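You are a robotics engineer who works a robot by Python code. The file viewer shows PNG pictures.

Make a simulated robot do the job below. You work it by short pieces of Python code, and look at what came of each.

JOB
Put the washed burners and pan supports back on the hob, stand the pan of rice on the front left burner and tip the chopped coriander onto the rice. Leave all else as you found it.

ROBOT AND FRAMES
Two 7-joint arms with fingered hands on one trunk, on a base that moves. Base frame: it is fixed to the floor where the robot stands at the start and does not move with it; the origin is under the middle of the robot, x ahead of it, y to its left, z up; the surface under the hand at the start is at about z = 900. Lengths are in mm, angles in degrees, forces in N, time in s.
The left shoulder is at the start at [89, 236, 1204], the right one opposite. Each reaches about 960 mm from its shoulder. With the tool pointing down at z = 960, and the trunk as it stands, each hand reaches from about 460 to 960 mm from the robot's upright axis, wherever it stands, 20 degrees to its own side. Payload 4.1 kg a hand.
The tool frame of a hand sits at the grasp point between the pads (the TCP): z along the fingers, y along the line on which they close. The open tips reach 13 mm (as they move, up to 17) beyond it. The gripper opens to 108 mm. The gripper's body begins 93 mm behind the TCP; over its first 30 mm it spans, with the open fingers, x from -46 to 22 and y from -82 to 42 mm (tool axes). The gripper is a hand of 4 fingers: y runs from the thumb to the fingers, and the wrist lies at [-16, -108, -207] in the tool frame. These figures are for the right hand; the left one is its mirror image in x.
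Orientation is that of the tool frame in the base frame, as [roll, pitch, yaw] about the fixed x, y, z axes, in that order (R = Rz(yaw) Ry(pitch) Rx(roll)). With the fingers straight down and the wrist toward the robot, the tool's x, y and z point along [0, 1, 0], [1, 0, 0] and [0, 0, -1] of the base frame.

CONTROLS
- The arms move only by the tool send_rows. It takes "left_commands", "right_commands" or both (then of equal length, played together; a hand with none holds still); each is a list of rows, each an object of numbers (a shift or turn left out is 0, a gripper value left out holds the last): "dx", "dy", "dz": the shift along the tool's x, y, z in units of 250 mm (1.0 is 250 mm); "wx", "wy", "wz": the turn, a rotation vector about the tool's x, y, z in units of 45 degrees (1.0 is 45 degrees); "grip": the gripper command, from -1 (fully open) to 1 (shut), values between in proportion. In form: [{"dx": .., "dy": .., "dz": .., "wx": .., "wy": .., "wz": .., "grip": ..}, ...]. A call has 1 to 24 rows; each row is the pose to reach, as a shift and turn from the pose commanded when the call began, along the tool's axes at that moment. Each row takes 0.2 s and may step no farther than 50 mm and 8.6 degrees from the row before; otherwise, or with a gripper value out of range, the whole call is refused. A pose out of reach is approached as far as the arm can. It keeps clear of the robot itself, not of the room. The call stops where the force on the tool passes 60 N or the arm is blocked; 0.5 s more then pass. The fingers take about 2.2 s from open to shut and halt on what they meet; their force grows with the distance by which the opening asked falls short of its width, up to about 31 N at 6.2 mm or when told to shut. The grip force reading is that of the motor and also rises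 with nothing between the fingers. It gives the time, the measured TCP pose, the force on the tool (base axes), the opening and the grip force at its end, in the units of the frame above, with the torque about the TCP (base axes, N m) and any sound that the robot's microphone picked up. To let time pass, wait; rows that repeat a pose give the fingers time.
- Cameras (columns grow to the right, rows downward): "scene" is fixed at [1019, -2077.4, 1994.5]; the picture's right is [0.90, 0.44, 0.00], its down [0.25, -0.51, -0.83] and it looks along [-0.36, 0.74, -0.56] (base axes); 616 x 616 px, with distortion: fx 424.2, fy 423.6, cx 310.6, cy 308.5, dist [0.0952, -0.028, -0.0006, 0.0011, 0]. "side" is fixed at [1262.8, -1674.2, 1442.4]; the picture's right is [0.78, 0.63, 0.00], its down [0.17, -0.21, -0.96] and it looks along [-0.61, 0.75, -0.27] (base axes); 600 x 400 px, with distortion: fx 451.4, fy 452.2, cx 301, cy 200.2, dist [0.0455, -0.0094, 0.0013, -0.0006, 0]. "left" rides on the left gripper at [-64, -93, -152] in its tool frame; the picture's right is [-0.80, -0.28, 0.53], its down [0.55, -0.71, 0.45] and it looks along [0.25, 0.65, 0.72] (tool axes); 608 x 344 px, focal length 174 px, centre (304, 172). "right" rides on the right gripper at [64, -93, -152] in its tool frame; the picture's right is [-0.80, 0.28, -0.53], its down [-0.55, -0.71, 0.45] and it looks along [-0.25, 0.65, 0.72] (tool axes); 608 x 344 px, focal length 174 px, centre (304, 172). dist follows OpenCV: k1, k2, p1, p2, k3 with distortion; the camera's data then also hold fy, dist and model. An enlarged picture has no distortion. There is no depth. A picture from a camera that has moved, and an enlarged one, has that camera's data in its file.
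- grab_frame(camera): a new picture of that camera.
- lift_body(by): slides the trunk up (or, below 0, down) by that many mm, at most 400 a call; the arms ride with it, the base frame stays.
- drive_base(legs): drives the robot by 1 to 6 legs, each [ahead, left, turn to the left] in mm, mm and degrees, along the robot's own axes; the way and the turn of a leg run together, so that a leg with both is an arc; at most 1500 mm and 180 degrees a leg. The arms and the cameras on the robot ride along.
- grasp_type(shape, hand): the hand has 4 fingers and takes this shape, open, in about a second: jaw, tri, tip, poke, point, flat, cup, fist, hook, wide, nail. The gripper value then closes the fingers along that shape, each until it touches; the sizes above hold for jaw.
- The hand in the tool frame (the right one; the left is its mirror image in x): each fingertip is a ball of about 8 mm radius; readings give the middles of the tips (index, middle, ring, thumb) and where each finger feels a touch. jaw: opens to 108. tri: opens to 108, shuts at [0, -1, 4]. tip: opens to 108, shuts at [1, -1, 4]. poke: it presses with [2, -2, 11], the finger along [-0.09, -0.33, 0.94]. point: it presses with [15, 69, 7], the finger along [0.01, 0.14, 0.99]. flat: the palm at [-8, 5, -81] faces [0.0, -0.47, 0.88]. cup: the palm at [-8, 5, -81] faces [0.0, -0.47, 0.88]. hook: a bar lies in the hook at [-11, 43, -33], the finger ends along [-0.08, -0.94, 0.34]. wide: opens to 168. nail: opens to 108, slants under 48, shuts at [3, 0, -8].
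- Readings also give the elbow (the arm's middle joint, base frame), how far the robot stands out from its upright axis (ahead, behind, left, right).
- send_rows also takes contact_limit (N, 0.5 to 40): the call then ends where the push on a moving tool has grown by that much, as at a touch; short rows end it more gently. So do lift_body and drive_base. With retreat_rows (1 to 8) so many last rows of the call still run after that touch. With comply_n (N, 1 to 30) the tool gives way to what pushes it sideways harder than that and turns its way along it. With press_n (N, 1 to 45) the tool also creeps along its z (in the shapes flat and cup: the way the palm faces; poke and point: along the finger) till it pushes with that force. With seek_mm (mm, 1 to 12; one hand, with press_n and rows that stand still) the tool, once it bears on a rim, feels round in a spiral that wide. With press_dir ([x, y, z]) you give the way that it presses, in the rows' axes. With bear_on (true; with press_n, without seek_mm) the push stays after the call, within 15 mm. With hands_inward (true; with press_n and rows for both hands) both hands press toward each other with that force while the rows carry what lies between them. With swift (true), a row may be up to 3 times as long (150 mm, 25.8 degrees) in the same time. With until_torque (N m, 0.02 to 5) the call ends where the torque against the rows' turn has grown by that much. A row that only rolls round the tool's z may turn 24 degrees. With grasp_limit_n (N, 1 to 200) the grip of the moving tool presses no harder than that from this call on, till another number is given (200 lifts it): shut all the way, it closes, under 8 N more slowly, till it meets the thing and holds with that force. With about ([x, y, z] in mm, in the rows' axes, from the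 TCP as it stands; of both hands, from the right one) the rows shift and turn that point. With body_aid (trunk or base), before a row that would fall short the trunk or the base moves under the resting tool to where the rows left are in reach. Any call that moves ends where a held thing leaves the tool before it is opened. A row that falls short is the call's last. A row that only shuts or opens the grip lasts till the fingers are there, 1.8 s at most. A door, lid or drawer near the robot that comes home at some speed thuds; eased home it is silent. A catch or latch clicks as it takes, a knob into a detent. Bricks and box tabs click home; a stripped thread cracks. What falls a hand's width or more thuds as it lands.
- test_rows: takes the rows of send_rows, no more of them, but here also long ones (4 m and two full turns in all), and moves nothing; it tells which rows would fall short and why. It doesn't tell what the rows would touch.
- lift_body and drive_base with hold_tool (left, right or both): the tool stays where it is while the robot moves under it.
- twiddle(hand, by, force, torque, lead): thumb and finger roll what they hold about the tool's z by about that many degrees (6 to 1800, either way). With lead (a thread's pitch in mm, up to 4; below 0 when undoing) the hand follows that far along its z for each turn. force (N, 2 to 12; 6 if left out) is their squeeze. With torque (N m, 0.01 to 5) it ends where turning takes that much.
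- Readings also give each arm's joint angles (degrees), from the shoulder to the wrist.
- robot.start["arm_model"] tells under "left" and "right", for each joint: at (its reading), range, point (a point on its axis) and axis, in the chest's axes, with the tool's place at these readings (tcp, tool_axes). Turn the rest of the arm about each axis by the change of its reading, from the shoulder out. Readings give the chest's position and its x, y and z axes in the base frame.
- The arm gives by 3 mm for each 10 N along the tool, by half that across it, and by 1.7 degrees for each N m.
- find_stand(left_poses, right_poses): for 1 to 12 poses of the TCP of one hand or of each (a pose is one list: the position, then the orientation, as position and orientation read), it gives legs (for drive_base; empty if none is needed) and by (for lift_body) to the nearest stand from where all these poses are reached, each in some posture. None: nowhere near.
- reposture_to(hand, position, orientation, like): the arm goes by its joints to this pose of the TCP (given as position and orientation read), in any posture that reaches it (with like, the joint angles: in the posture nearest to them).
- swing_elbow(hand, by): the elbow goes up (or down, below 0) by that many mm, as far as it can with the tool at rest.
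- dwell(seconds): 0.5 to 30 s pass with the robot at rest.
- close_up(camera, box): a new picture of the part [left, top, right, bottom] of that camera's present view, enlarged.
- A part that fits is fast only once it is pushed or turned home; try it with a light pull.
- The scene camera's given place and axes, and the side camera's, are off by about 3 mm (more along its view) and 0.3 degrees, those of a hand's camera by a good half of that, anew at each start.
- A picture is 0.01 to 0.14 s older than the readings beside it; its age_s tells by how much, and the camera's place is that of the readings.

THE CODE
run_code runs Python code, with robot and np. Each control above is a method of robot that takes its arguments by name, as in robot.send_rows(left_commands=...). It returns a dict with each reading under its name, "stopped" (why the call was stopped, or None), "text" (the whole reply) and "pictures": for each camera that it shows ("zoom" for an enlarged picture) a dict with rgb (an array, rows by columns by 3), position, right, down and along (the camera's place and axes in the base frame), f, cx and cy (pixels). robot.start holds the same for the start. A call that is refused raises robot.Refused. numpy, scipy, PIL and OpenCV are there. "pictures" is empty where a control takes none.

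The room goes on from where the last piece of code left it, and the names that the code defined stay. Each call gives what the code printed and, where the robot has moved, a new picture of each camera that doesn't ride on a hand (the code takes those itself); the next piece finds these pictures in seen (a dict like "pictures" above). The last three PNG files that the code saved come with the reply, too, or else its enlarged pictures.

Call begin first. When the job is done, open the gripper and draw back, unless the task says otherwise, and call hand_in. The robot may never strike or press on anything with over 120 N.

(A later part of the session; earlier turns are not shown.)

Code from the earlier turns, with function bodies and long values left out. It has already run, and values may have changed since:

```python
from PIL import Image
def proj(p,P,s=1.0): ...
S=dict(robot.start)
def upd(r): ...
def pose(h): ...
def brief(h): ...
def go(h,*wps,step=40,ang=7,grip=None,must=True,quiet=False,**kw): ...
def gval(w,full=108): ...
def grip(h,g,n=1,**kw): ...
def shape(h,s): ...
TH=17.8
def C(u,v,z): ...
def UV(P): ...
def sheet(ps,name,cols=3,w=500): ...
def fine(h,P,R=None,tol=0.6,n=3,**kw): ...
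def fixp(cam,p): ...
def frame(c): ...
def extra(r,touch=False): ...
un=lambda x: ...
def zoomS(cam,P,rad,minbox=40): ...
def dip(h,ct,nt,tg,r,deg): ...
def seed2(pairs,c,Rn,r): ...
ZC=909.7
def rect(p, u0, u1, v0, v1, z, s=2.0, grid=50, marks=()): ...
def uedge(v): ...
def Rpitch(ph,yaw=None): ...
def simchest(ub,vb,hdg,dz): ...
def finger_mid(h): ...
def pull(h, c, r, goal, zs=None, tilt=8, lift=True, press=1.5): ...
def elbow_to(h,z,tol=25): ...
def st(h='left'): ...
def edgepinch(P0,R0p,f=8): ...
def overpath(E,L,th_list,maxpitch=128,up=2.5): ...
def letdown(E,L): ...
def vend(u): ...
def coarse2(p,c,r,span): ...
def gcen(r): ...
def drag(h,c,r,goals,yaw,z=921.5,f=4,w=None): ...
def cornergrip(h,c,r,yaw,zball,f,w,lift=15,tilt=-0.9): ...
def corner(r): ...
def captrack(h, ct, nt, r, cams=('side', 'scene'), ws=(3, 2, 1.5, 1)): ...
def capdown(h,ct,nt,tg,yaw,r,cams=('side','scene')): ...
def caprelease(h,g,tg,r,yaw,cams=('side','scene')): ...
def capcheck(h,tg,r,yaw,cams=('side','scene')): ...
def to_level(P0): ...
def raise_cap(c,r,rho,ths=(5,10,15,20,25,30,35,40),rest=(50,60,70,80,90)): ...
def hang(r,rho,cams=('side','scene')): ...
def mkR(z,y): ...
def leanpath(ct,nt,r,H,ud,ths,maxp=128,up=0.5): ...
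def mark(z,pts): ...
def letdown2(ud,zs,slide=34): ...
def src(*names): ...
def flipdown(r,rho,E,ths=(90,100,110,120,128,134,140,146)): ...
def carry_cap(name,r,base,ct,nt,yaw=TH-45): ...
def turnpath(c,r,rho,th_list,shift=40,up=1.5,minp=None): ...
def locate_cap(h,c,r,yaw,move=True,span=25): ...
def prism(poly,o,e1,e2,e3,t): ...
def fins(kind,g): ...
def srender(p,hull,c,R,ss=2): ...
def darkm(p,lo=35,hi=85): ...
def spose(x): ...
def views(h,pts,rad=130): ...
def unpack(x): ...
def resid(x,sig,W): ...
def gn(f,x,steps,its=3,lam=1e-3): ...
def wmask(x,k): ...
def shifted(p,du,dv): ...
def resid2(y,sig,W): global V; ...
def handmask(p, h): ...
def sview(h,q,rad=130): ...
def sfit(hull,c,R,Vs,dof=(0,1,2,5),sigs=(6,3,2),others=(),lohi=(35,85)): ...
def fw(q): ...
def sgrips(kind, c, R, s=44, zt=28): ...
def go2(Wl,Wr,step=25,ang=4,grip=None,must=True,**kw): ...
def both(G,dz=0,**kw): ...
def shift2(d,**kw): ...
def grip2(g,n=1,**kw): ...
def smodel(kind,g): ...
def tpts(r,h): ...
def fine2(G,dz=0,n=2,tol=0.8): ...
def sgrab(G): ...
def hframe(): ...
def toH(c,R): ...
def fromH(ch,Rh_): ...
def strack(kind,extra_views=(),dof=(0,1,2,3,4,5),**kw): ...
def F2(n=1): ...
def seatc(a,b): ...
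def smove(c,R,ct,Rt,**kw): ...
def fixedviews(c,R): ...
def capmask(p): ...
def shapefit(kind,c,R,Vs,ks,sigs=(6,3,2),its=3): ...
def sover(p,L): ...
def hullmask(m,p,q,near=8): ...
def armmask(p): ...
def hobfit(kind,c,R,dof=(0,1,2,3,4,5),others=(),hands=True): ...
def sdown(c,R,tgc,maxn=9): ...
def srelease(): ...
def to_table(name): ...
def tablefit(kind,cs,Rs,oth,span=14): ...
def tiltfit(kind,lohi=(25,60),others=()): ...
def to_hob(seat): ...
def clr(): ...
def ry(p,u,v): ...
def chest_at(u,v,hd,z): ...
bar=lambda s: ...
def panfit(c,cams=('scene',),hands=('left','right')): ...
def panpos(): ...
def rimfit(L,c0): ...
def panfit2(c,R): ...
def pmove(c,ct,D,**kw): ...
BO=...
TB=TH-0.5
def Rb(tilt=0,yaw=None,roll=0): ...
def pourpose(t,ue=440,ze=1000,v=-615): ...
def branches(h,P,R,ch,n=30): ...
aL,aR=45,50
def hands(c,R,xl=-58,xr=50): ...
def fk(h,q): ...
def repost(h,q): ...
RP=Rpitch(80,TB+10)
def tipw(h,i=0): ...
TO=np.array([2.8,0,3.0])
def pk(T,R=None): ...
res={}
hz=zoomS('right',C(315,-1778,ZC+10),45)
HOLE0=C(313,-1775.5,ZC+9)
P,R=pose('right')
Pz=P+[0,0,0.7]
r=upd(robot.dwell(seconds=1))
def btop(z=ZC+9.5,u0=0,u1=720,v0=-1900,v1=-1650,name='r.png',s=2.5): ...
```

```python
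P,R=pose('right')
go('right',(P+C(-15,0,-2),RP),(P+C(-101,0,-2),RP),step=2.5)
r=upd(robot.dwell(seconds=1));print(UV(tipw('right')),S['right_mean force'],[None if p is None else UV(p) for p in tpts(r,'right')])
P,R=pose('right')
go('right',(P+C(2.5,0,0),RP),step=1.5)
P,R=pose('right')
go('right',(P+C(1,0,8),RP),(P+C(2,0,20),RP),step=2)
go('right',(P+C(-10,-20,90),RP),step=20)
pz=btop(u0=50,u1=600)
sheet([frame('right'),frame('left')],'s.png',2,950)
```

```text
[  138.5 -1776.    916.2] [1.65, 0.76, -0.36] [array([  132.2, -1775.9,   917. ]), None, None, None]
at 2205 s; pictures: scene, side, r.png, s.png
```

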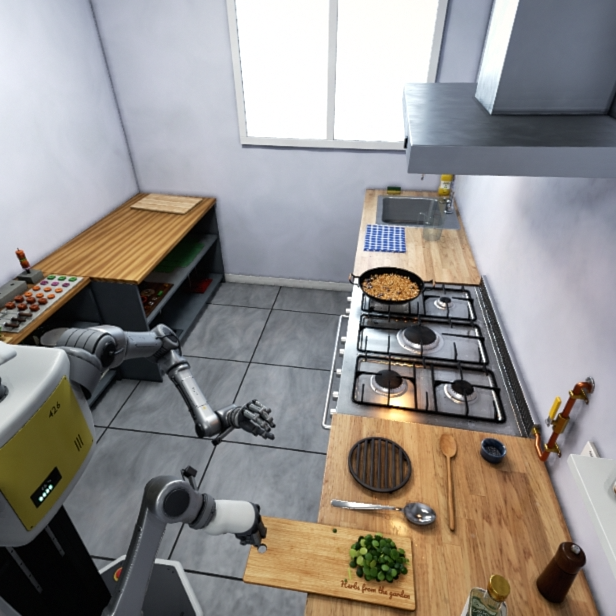

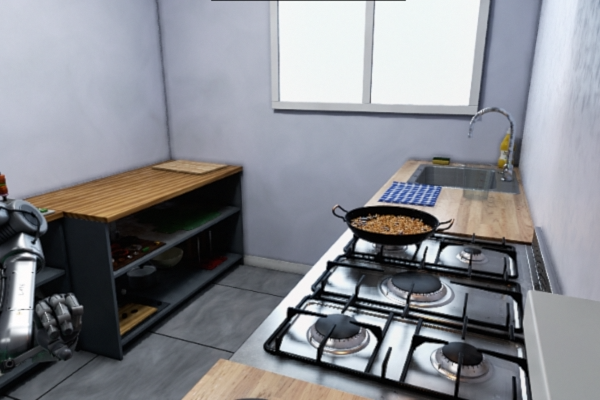

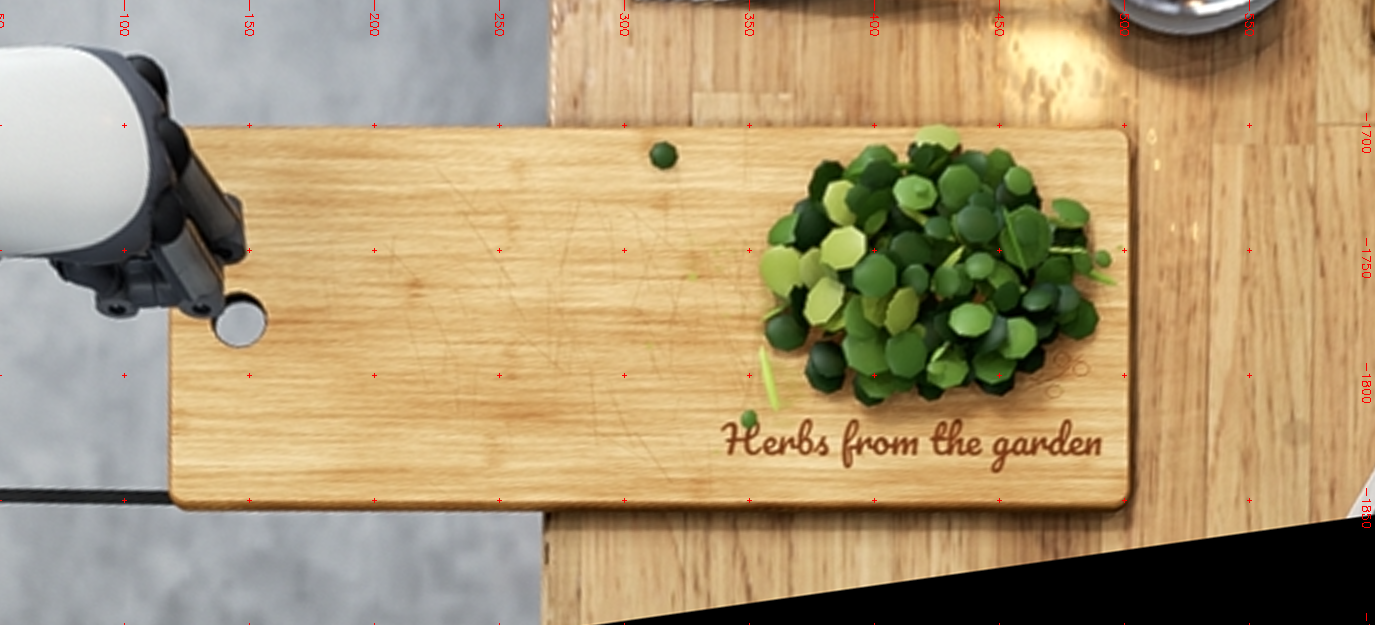

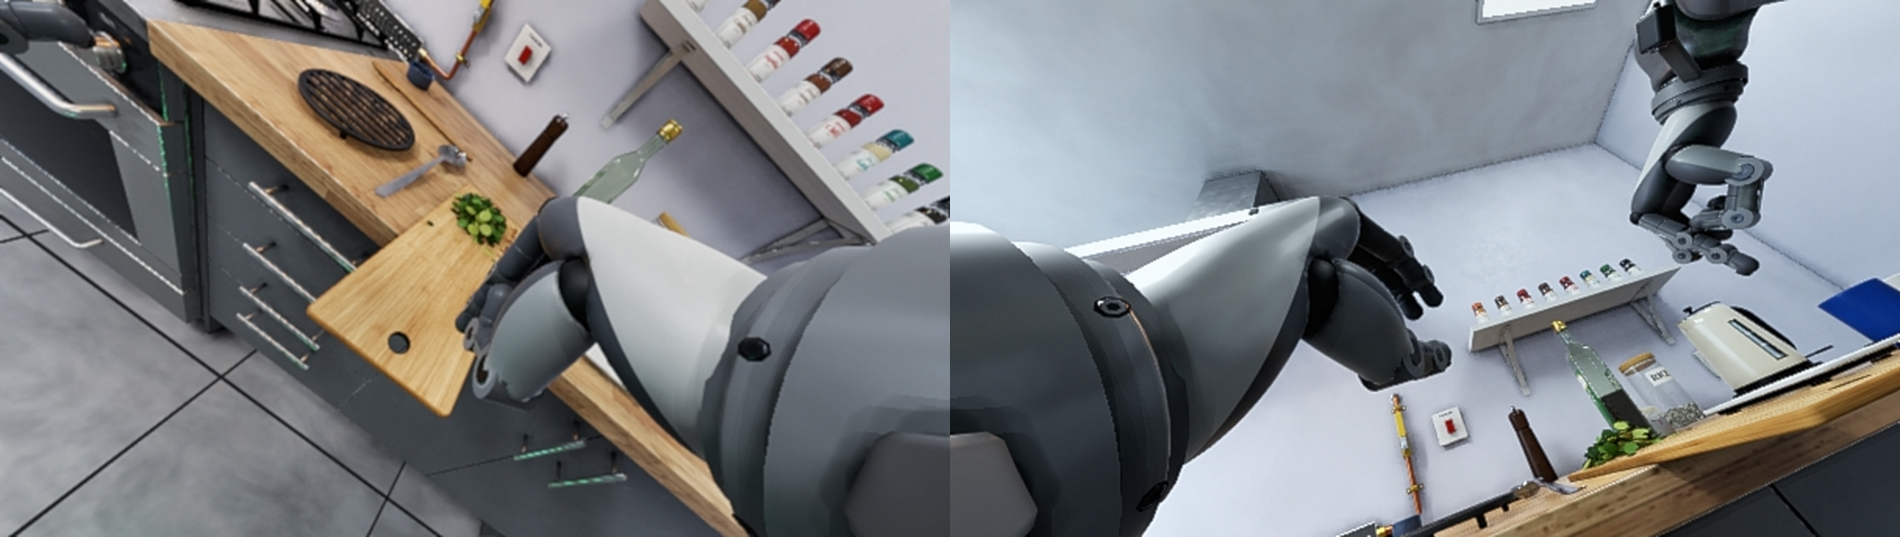

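```python
go('right',(C(130,-1930,1050),Rpitch(70,TB+15)),(C(170,-1990,1040),Rpitch(35,TB+30)),step=25,ang=6)
shape('right','tri');grip('right',gval(45),n=2);grip('left',gval(45),n=2)
go('right',(C(170,-1990,1030),Rpitch(0,TB+aR)),step=25,ang=6)
go('left',(C(150,-1570,1030),Rpitch(0,TB-aL)),step=25,ang=6)
brief('left');brief('right')
r=upd(robot.lift_body(by=-90.));extra(r)
go2([(C(150,-1600,915),Rpitch(0,TB-aL))],[(C(170,-1980,915),Rpitch(0,TB+aR))])
for h in('left','right'): brief(h);print(UV(np.array(S[h+'_elbow'])),S[h+'_fingertips'])
print(S['chest position'])
sheet([frame('left'),frame('right')],'s.png',1,1400)
```

```text
left P [  622.7 -1449.9  1028.5] O [89.7  0.  62.3] F [-0.3  0.6 -0.1] T [0.0, 0.01, 0.0] w 44.1 gf 0.1 q [  9  55 -52 103  42  62   0]
right P [  768.3 -1842.   1029. ] O [ 90.    0.1 157.3] F [-0.5  0.6  1.1] T [-0.02, 0.0, 0.01] w 44.0 gf 0.0 q [  1  29 -24  93   0  52  34]
left P [  632.5 -1476.9   916. ] O [90.2 -0.3 62.2] F [-0.1  0.4  0.2] T [-0.01, 0.01, -0.03] w 44.8 gf 0.2 q [ 10  51 -54 101  41  61  -2]
[ -243.5 -1281.1   966.9] [[-8.9, 29.4, 3.6], [8.9, 29.6, 3.9], [26.8, -7.2, -60.4], [1.9, -29.9, 2.9]]
right P [  769.3 -1832.2   916.2] O [ 89.9   0.2 157.4] F [0.9 0.8 0.1] T [0.01, 0.0, -0.01] w 44.0 gf 0.1 q [  2  27 -25  88  -1  55  33]
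[ -278.2 -2203.5   870. ] [[9.9, 30.4, 4.2], [-9.3, 30.1, 5.3], [-27.3, -7.7, -59.3], [-2.7, -31.3, 2.3]]
[181.8, -1835.7, 1218.6]
at 2218 s; pictures: scene, side, s.png
```

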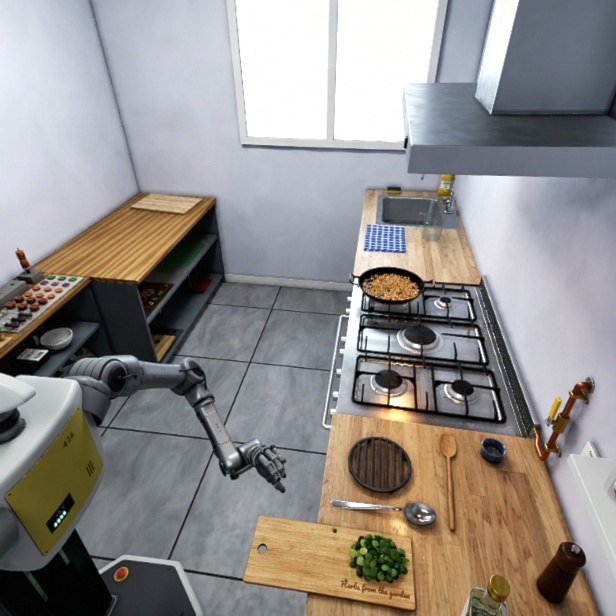

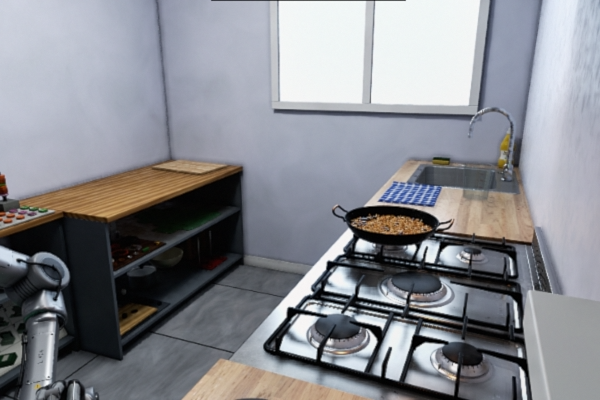

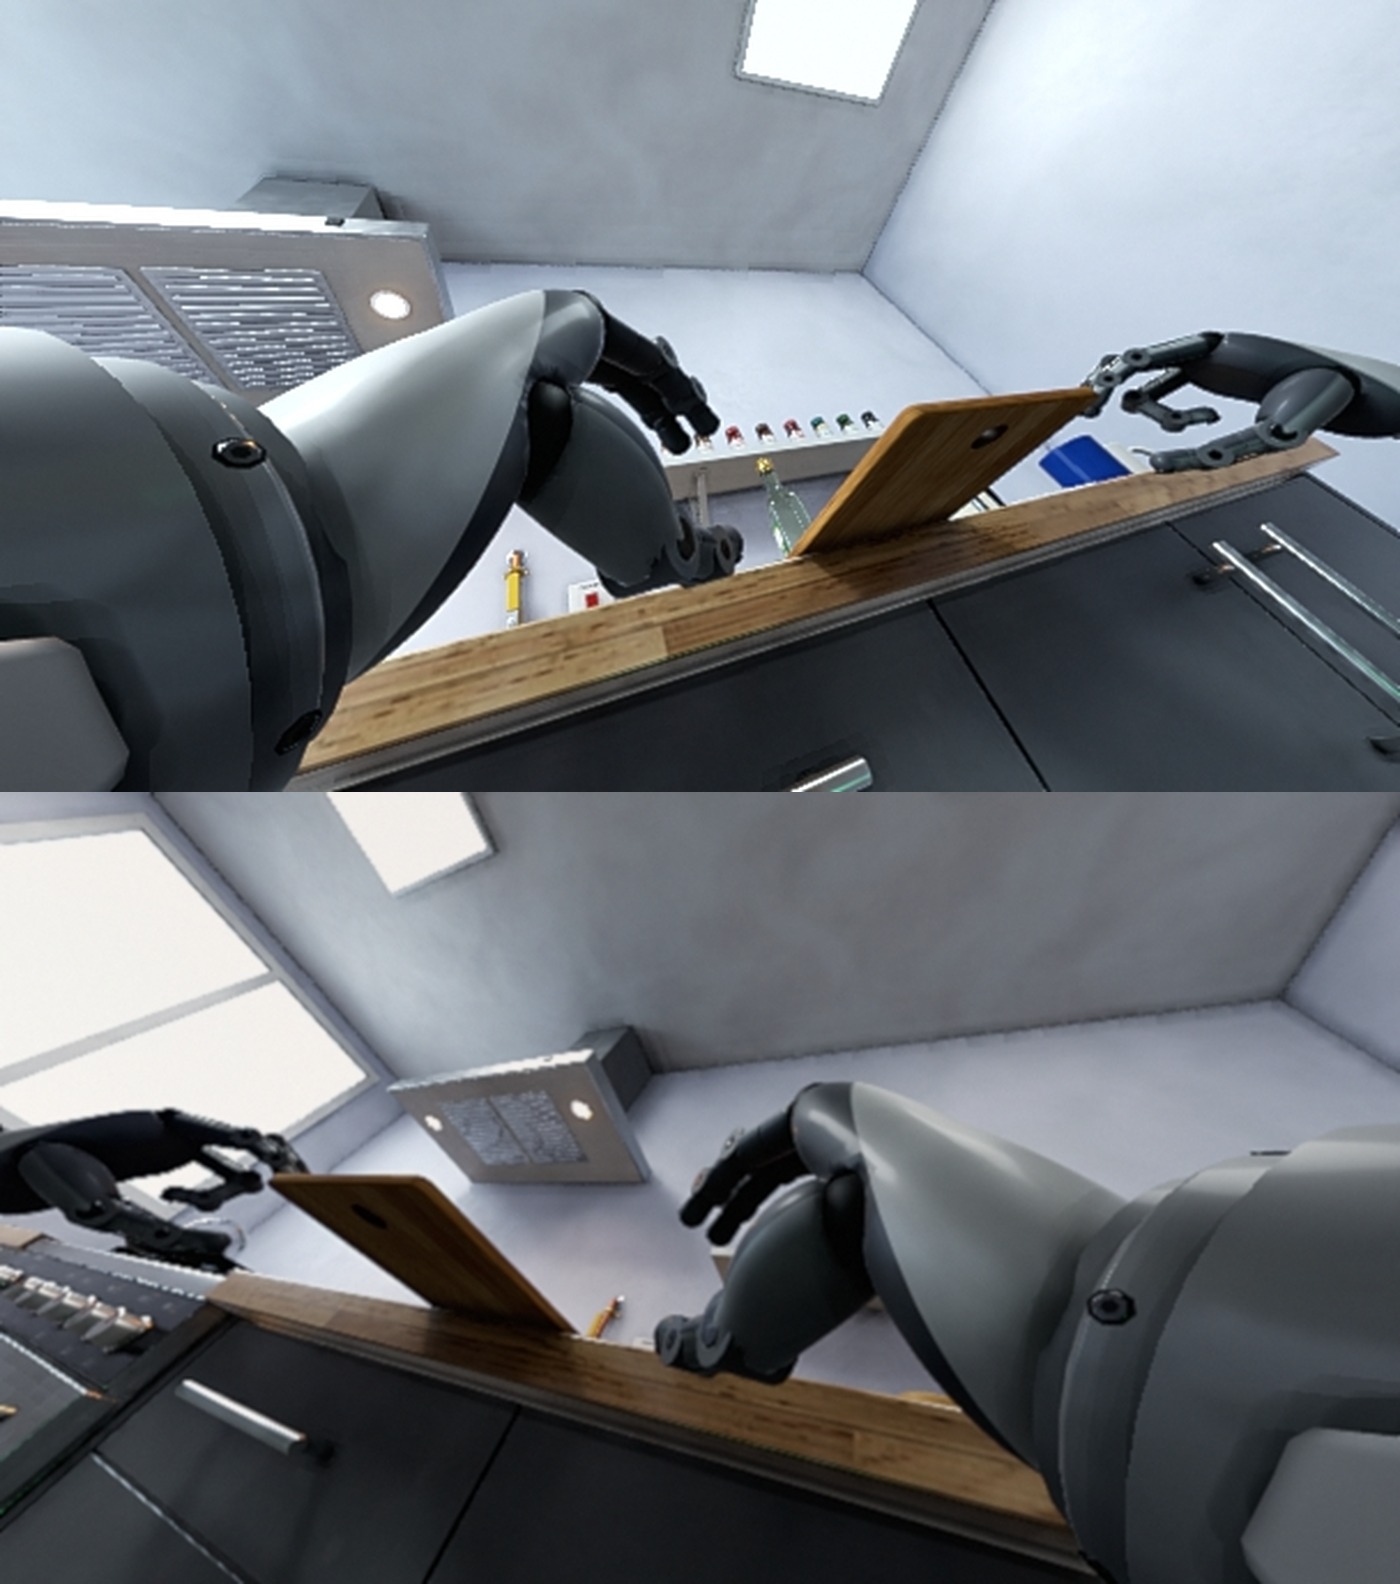

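```python
def bpts(c,R,th=9.5):
    o=[]
    for z in(-th/2,th/2):
        for x in np.linspace(-180,180,13): o+=[[x,75,z],[x,-75,z]]
        for y in np.linspace(-65,65,5): o+=[[-190,y,z],[190,y,z]]
    return c+np.array(o)@R.T
bc=C(307,-1773.5,ZC+4.75);bR=Rb(0,TH)
edge=[C(267,v,ZC) for v in np.arange(-1900,-1600,20)]
zl=zoomS('left',C(190,-1740,ZC),80);zr=zoomS('right',C(190,-1810,ZC),90)
sheet([mark(z,np.vstack([bpts(bc,bR),edge])) for z in(zl,zr)],'s.png',1,1400)
```

```text
at 2218 s; pictures: s.png
```

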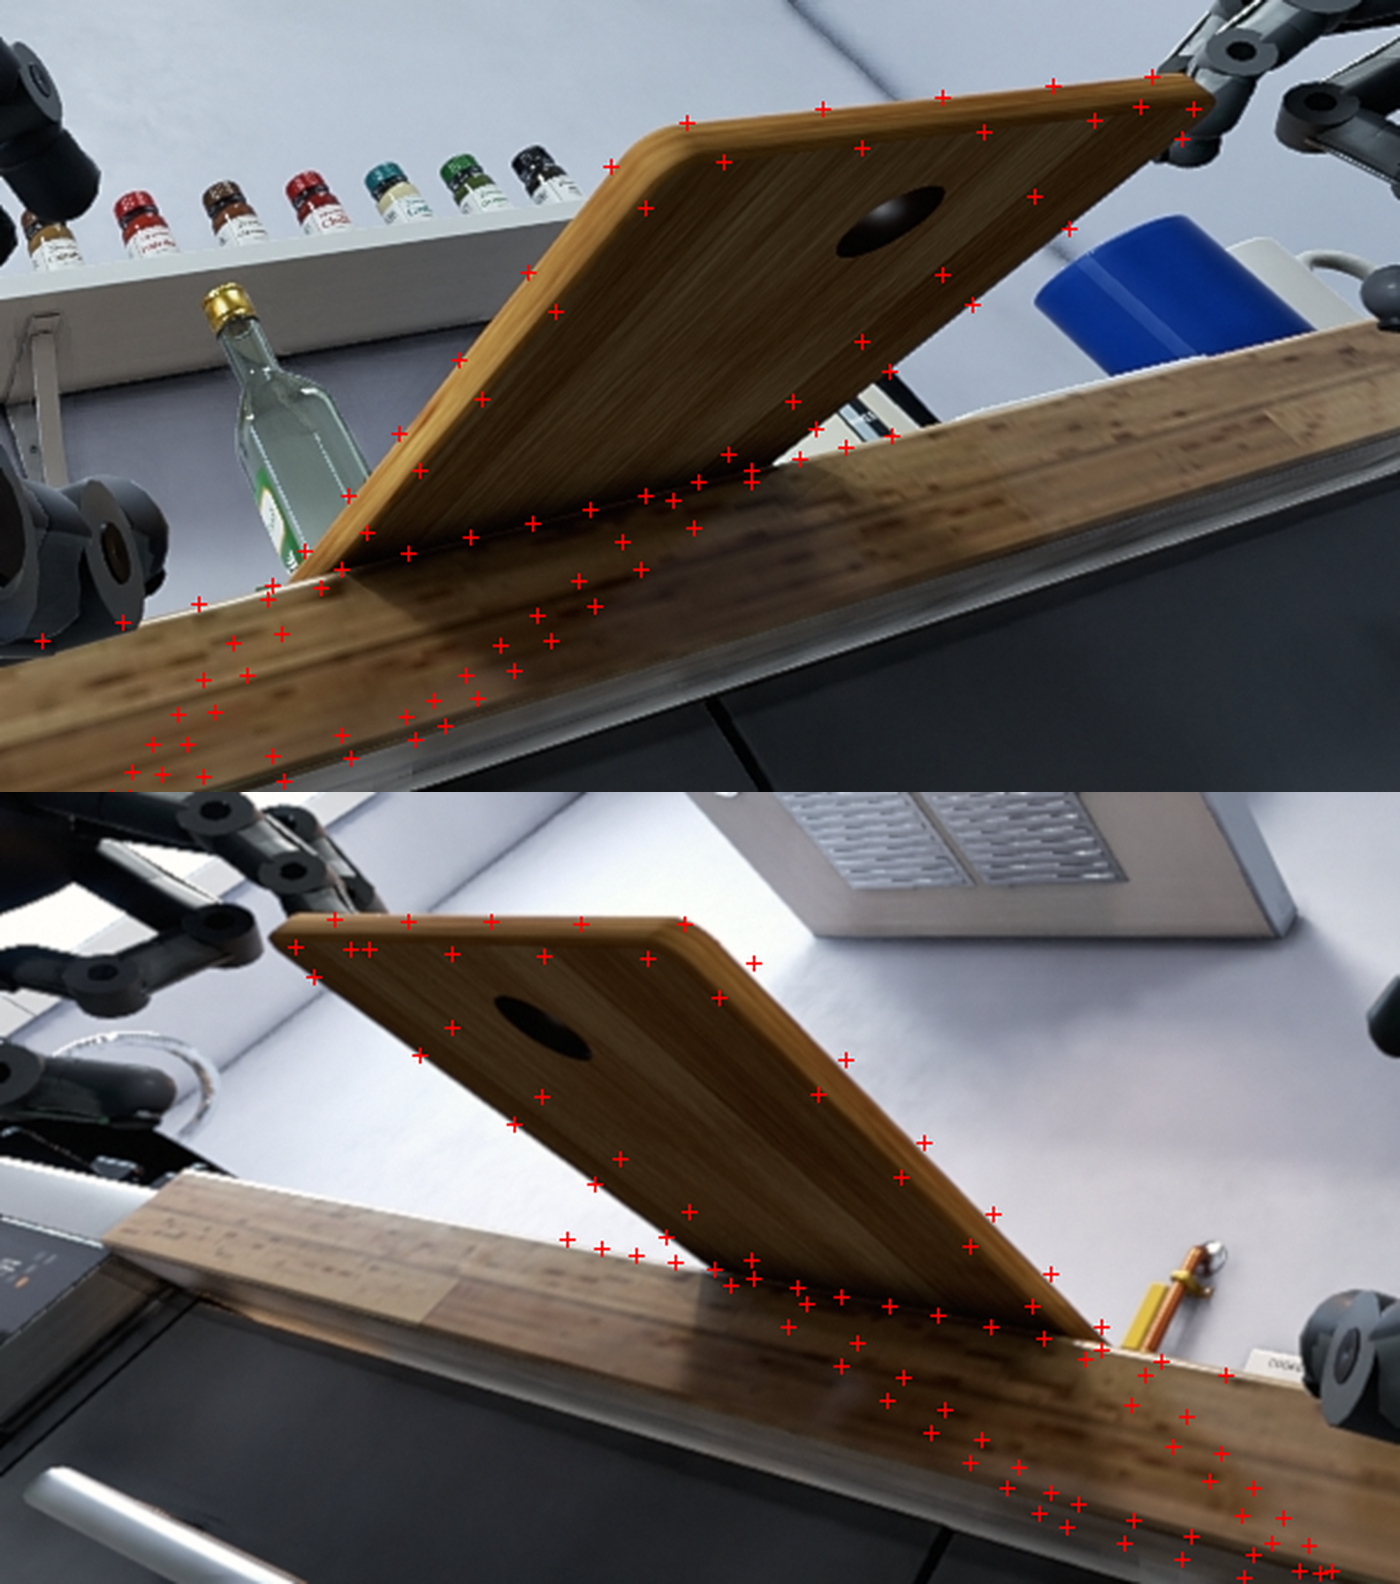

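```python
TB=TH
def hands(c,R,xl=-62,xr=52):
    return {'left':(c+R@[xl,54,0.4],R@Rpitch(0,-aL)),'right':(c+R@[xr,-58,0.4],R@Rpitch(0,aR))}
G=hands(bc,bR);PLg,RLg=G['left']
grip('left',gval(34),n=2)
go('left',(PLg-RLg[:,2]*55,RLg),step=20);fine('left',PLg-RLg[:,2]*55,RLg)
go('left',(PLg,RLg),step=5,contact_limit=3);fine('left',PLg,RLg)
for w in (22,15):
    grip('left',gval(w),n=2,grasp_limit_n=8)
    r=upd(robot.dwell(seconds=0.5));P,R=pose('left')
    print(w,UV(P),S['left_grip_width'],S['left_mean force'],[np.round(UV(tipw('left',i)),1) for i in(0,1,3)],tpts(r,'left'))
sheet([zoomS('right',PLg,60),zoomS('left',PLg,40)],'s.png',2,950)
```

```text
22 [  244.7 -1719.5   915.4] 19.8 [0.02, -0.54, -0.15] [array([  241.5, -1728.1,   933.9]), array([  254.6, -1716.1,   933.9]), array([  247.7, -1721.2,   895.5])] [None, None, None, None]
15 [  244.7 -1719.5   915.4] 16.0 [-0.04, 0.1, 0.14] [array([  240.7, -1728.4,   930.7]), array([  254.6, -1716.5,   929.9]), array([  246.4, -1720.6,   899.8])] [None, None, None, None]
at 2231 s; pictures: scene, side, s.png
```

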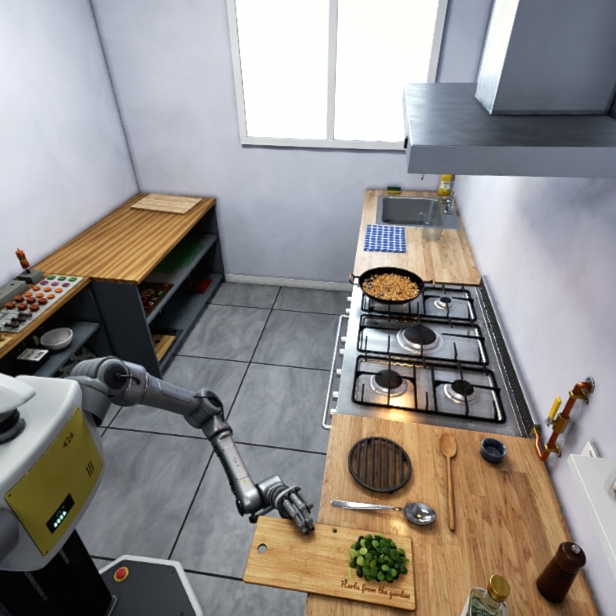

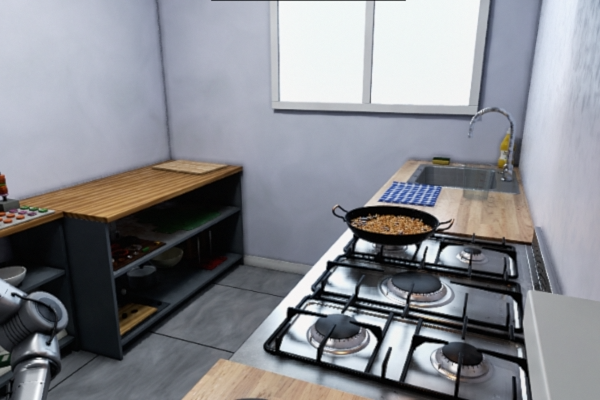

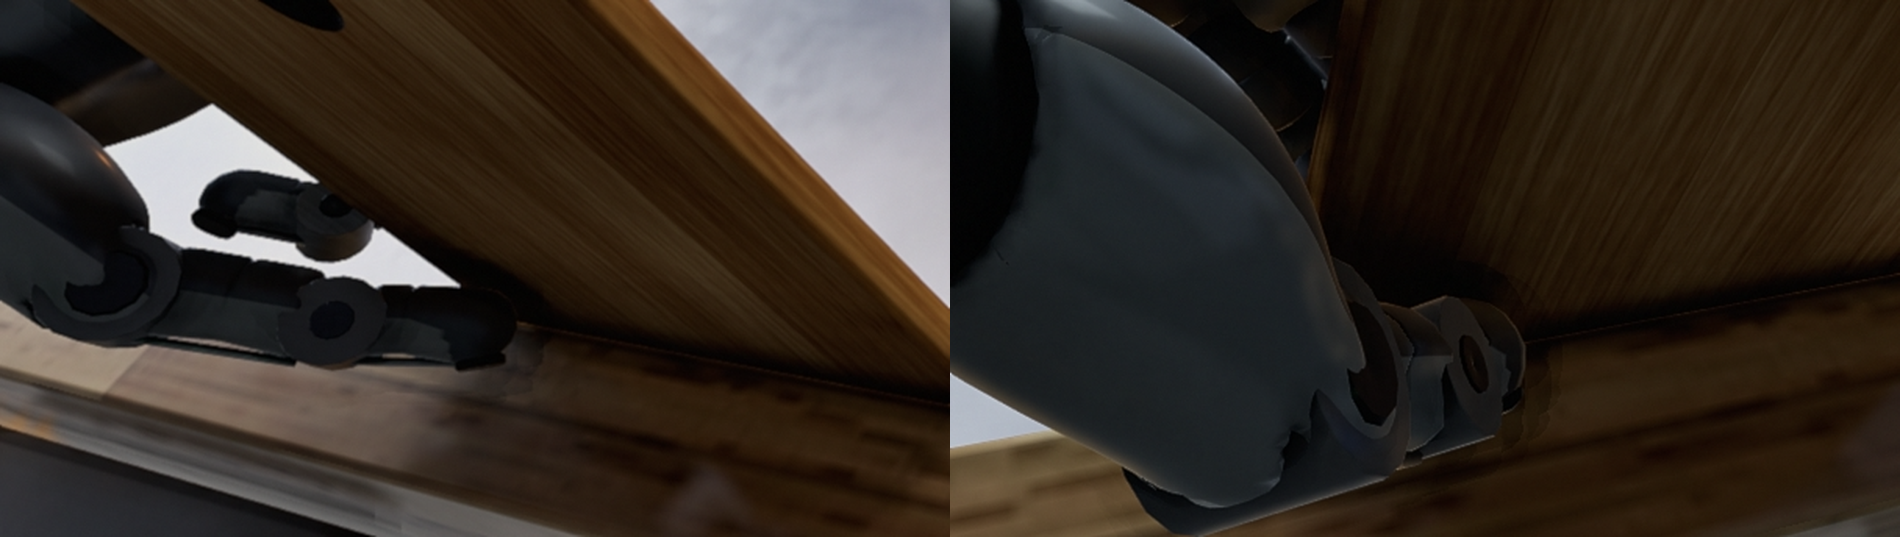

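```python
def rep(h,r=None):
    r=upd(robot.dwell(seconds=1));P,R=pose(h)
    print(h,np.round(UV(P),1),'w',S[h+'_grip_width'],'gf',S[h+'_grip_force'],'F',np.round(UV(np.array(S[h+'_mean force'])),1),'T',np.round(UV(np.array(S[h+'_wrist_torque'])),2),'tips',[np.round(UV(tipw(h,i)),1).tolist() for i in(0,1,3)],'touch',[None if p is None else np.round(UV(p)).tolist() for p in tpts(r,h)])
grip('left',gval(10),n=2,grasp_limit_n=5);rep('left')
for f in (5,12,22):
    grip('left',1,n=1,grasp_limit_n=f);grip('left',1,n=1,grasp_limit_n=f);rep('left')
pz=btop(u0=50,u1=600)
sheet([zoomS('right',C(230,-1770,ZC),90),zoomS('left',C(230,-1770,ZC),90)],'s.png',2,950)
```

```text
left [  244.7 -1719.4   915.4] w 8.6 gf 0.1 F [-0.3  0.1 -0. ] T [-0. -0.  0.] tips [[240.4, -1729.6, 928.2], [254.9, -1716.8, 928.0], [248.0, -1722.0, 902.3]] touch [None, None, None, None]
left [  244.5 -1719.3   915.2] w 0.0 gf 5.1 F [-0.2  0.3  0. ] T [-0.  0. -0.] tips [[240.7, -1729.4, 924.6], [255.2, -1716.1, 924.6], [248.1, -1721.6, 903.8]] touch [[241.0, -1730.0, 918.0], [255.0, -1715.0, 919.0], None, [246.0, -1723.0, 911.0]]
left [  244.7 -1719.4   915.3] w 0.0 gf 11.6 F [-0.2  0.2  0.2] T [ 0.  0. -0.] tips [[240.9, -1729.5, 924.7], [253.9, -1717.7, 925.0], [247.0, -1723.2, 904.3]] touch [[242.0, -1730.0, 919.0], [254.0, -1717.0, 919.0], None, [246.0, -1723.0, 911.0]]
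left [  244.7 -1719.5   915.1] w 0.2 gf 22.0 F [-0.1 -0.4 -0. ] T [-0. -0. -0.] tips [[240.9, -1729.6, 924.5], [255.4, -1716.5, 924.7], [246.5, -1723.4, 905.3]] touch [[241.0, -1730.0, 919.0], [255.0, -1716.0, 919.0], None, [246.0, -1723.0, 910.0]]
at 2241 s; pictures: scene, side, r.png, s.png
```

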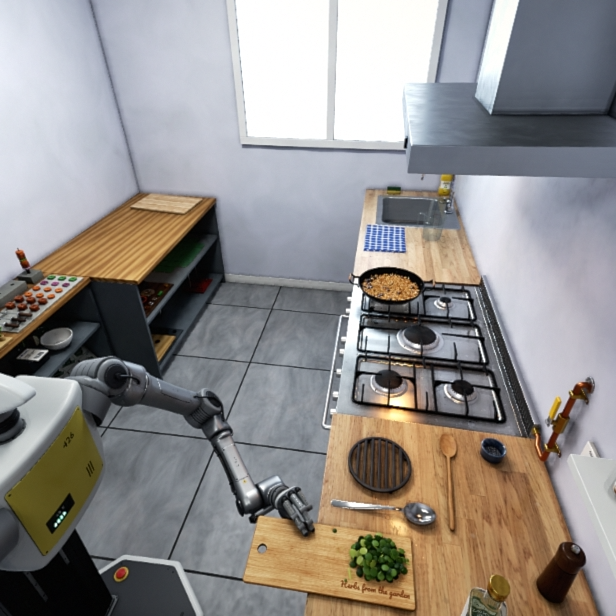

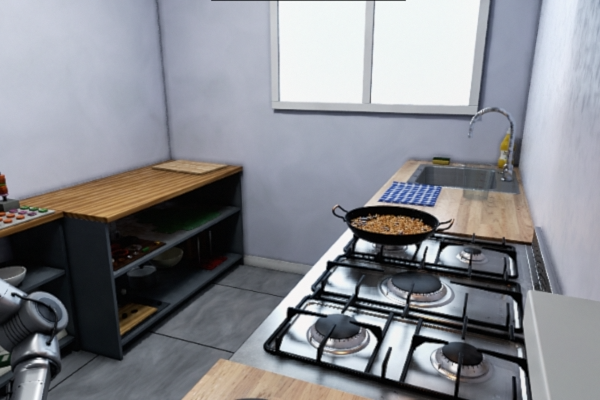

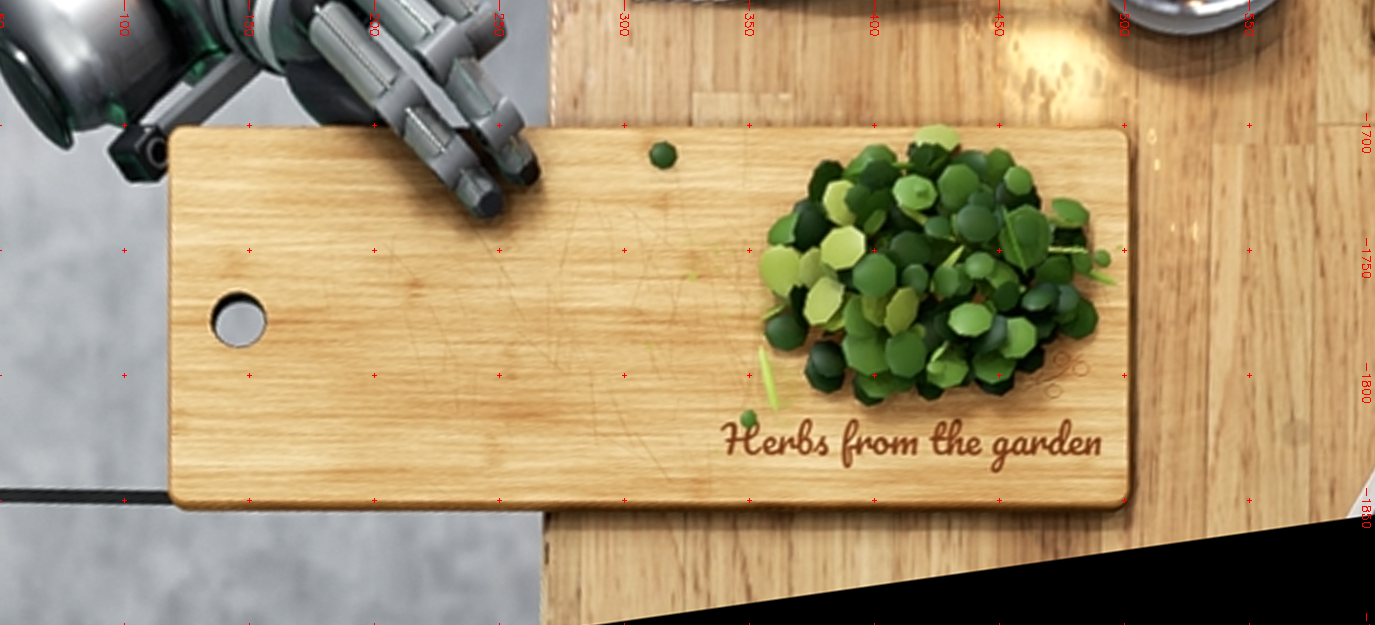

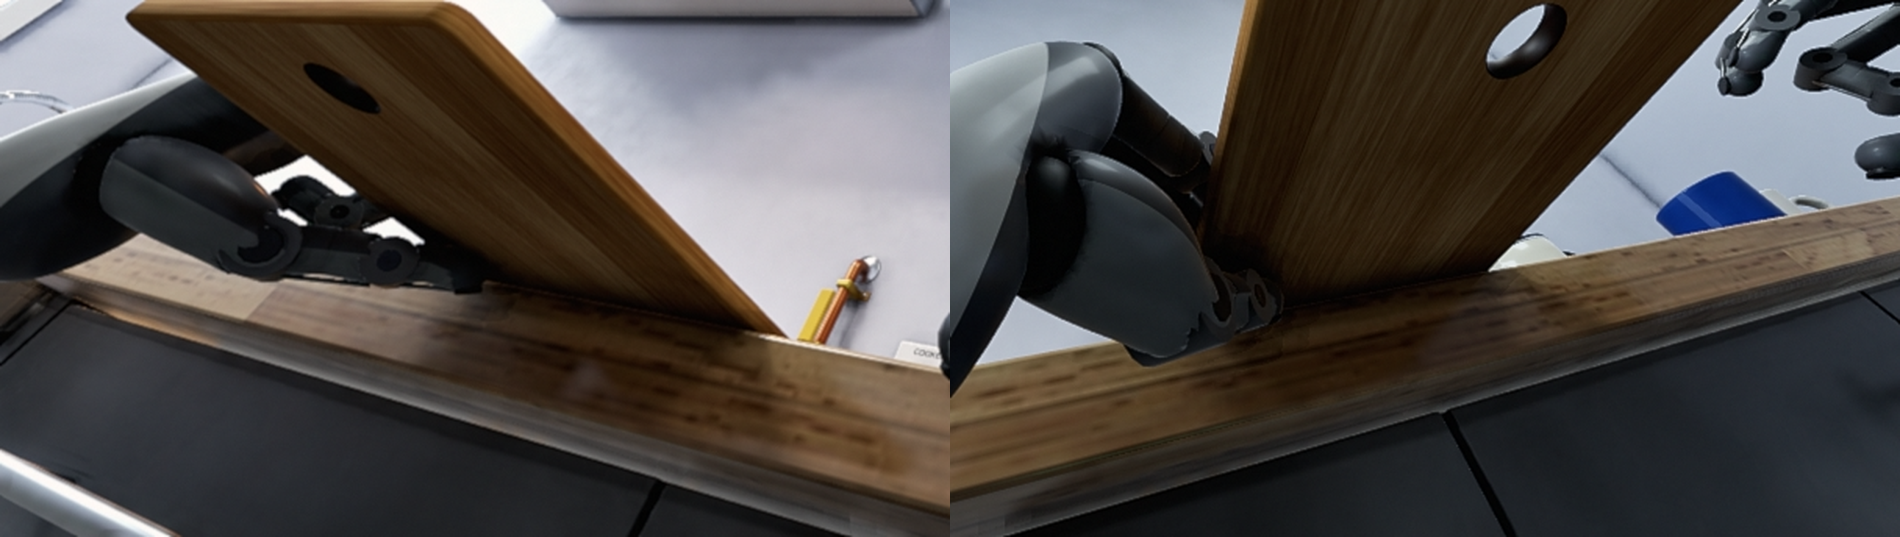

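```python
def rpinch(P,R,f=(5,12,22)):
    grip('right',gval(34),n=2)
    go('right',(P-R[:,2]*55,R),step=20);fine('right',P-R[:,2]*55,R)
    go('right',(P,R),step=5,contact_limit=3);fine('right',P,R)
    grip('right',gval(15),n=2,grasp_limit_n=5);rep('right')
    zm=(tipw('right',0)[2]/2+tipw('right',1)[2]/2+tipw('right',3)[2])/2;dz=P[2]-0.6-zm;print('dz',dz)
    if abs(dz)>0.7: go('right',(pose('right')[0]+[0,0,dz],R))
    grip('right',gval(10),n=2,grasp_limit_n=5)
    for ff in f: grip('right',1,n=1,grasp_limit_n=ff);grip('right',1,n=1,grasp_limit_n=ff)
    rep('right');rep('left')
G=hands(bc,bR,xr=-64);rpinch(*G['right'],f=(5,12))
shift2(C(-116,0,0.3),step=2.5)
rep('left');rep('right')
pz=btop(u0=-30,u1=520)
```

```text
right [  243.  -1832.2   915.7] w 16.5 gf 0.0 F [-0.2  0.1 -0. ] T [0. 0. 0.] tips [[238.8, -1823.7, 930.5], [252.3, -1834.7, 930.1], [245.2, -1829.5, 899.8]] touch [None, None, None, None]
dz -0.7934570084750021
right [  243.1 -1832.4   914.2] w 1.2 gf 11.9 F [ 0.3 -0.5  0.3] T [ 0. -0. -0.] tips [[238.6, -1822.2, 923.0], [253.0, -1835.9, 924.8], [244.8, -1828.1, 904.3]] touch [[239.0, -1822.0, 919.0], [253.0, -1835.0, 918.0], None, [245.0, -1829.0, 910.0]]
left [  244.  -1719.6   914.8] w 1.3 gf 22.4 F [ 0.7 -0.3  1. ] T [-0. -0.  0.] tips [[240.1, -1729.3, 922.6], [254.5, -1715.2, 923.5], [245.0, -1722.9, 904.5]] touch [[241.0, -1729.0, 918.0], [254.0, -1715.0, 918.0], None, [246.0, -1723.0, 910.0]]
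left [  128.1 -1717.7   916.5] w 1.0 gf 21.8 F [-0.2  0.2  0. ] T [-0. -0. -0.] tips [[124.2, -1727.4, 924.3], [135.5, -1716.2, 924.8], [129.1, -1721.0, 906.2]] touch [[125.0, -1727.0, 920.0], [136.0, -1716.0, 919.0], None, [130.0, -1721.0, 910.0]]
right [  128.1 -1831.1   913.5] w 0.6 gf 12.4 F [-0.1  0.   0.2] T [ 0.  0. -0.] tips [[122.9, -1822.0, 922.4], [138.6, -1834.4, 922.4], [129.9, -1827.1, 903.4]] touch [[122.0, -1822.0, 917.0], [138.0, -1834.0, 918.0], None, [130.0, -1827.0, 908.0]]
at 2273 s; pictures: scene, side, r.png
```

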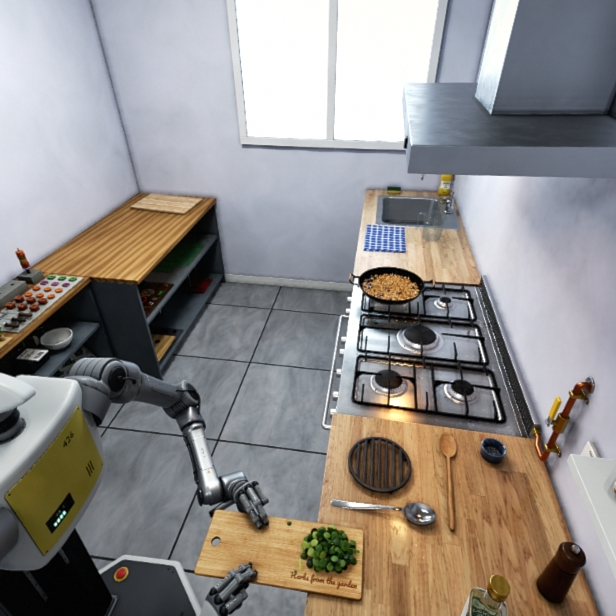

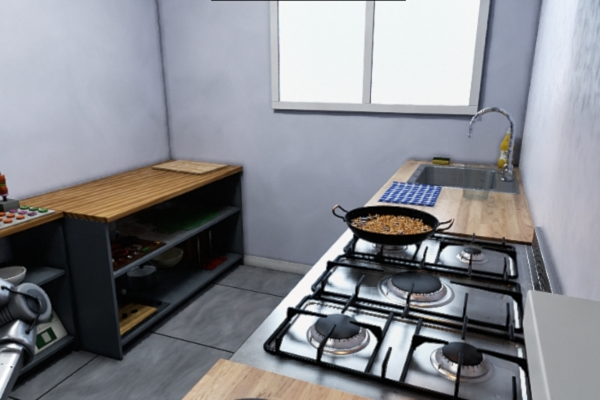

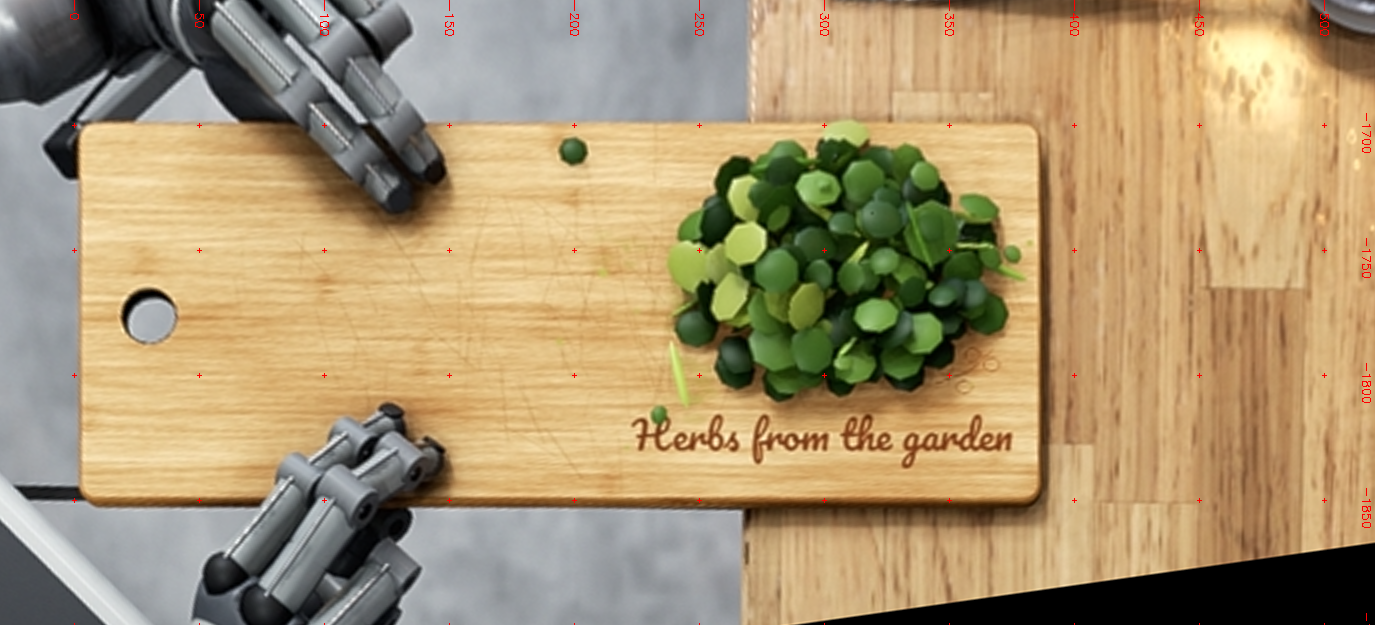

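```python
r=upd(robot.dwell(seconds=4));print(r['text'])
sheet([frame('left'),frame('right')],'s.png',1,1300)
```

```text
time_s: 2277.0
left_position: [647.1, -1596.4, 916.5]
left_orientation: [90.2, 0.2, 62.6]
left_contact_force: [0.0, -0.4, -0.5]
left_mean force: [-0.24, -0.01, -0.09]
left_wrist_torque: [0.0, 0.0, -0.02]
left_grip_width: 1.1
left_grip_force: 21.7
left_shape: tri
left_fingertips: [[-9.6, 7.8, 4.1], [8.5, 8.4, 3.9], [27.5, -4.5, -70.8], [-1.6, -10.3, 3.0]]
left_touch: [[-8.9, 3.4, 3.7], [9.2, 2.7, 3.8], -, [-0.8, -6.5, 3.5]]
left_joint angles: [8.6, 40.0, -55.7, 107.5, 41.3, 49.7, -15.0]
left_elbow: [175.8, -1351.2, 915.1]
right_position: [681.8, -1704.3, 913.5]
right_orientation: [90.0, 0.0, 157.9]
right_contact_force: [-0.5, -0.2, 0.1]
right_mean force: [0.09, -0.14, 0.06]
right_wrist_torque: [0.02, 0.04, -0.02]
right_grip_width: 0.7
right_grip_force: 12.1
right_shape: tri
right_fingertips: [[9.8, 8.9, 3.6], [-10.2, 8.9, 4.2], [-27.1, -5.1, -70.9], [1.5, -11.2, 4.2]]
right_touch: [[9.9, 3.4, 3.8], [-9.5, 3.8, 4.0], -, [1.3, -5.1, 4.3]]
right_joint angles: [-1.8, 14.7, -33.3, 95.0, -8.0, 44.6, 24.4]
right_elbow: [357.3, -2113.9, 846.0]
trunk travel left (down, up): [-726.0, 214.0]
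robot x, y, heading: [183.9, -1834.2, 17.8]
stands out: [542.0, 289.0, 545.0, 396.0]
chest position: [182.2, -1834.8, 1218.6]
chest axes: [[0.9518, 0.3067, -0.0024], [-0.3067, 0.9518, -0.0005], [0.0021, 0.0012, 1.0]]
at 2277 s; pictures: scene, side, s.png
```

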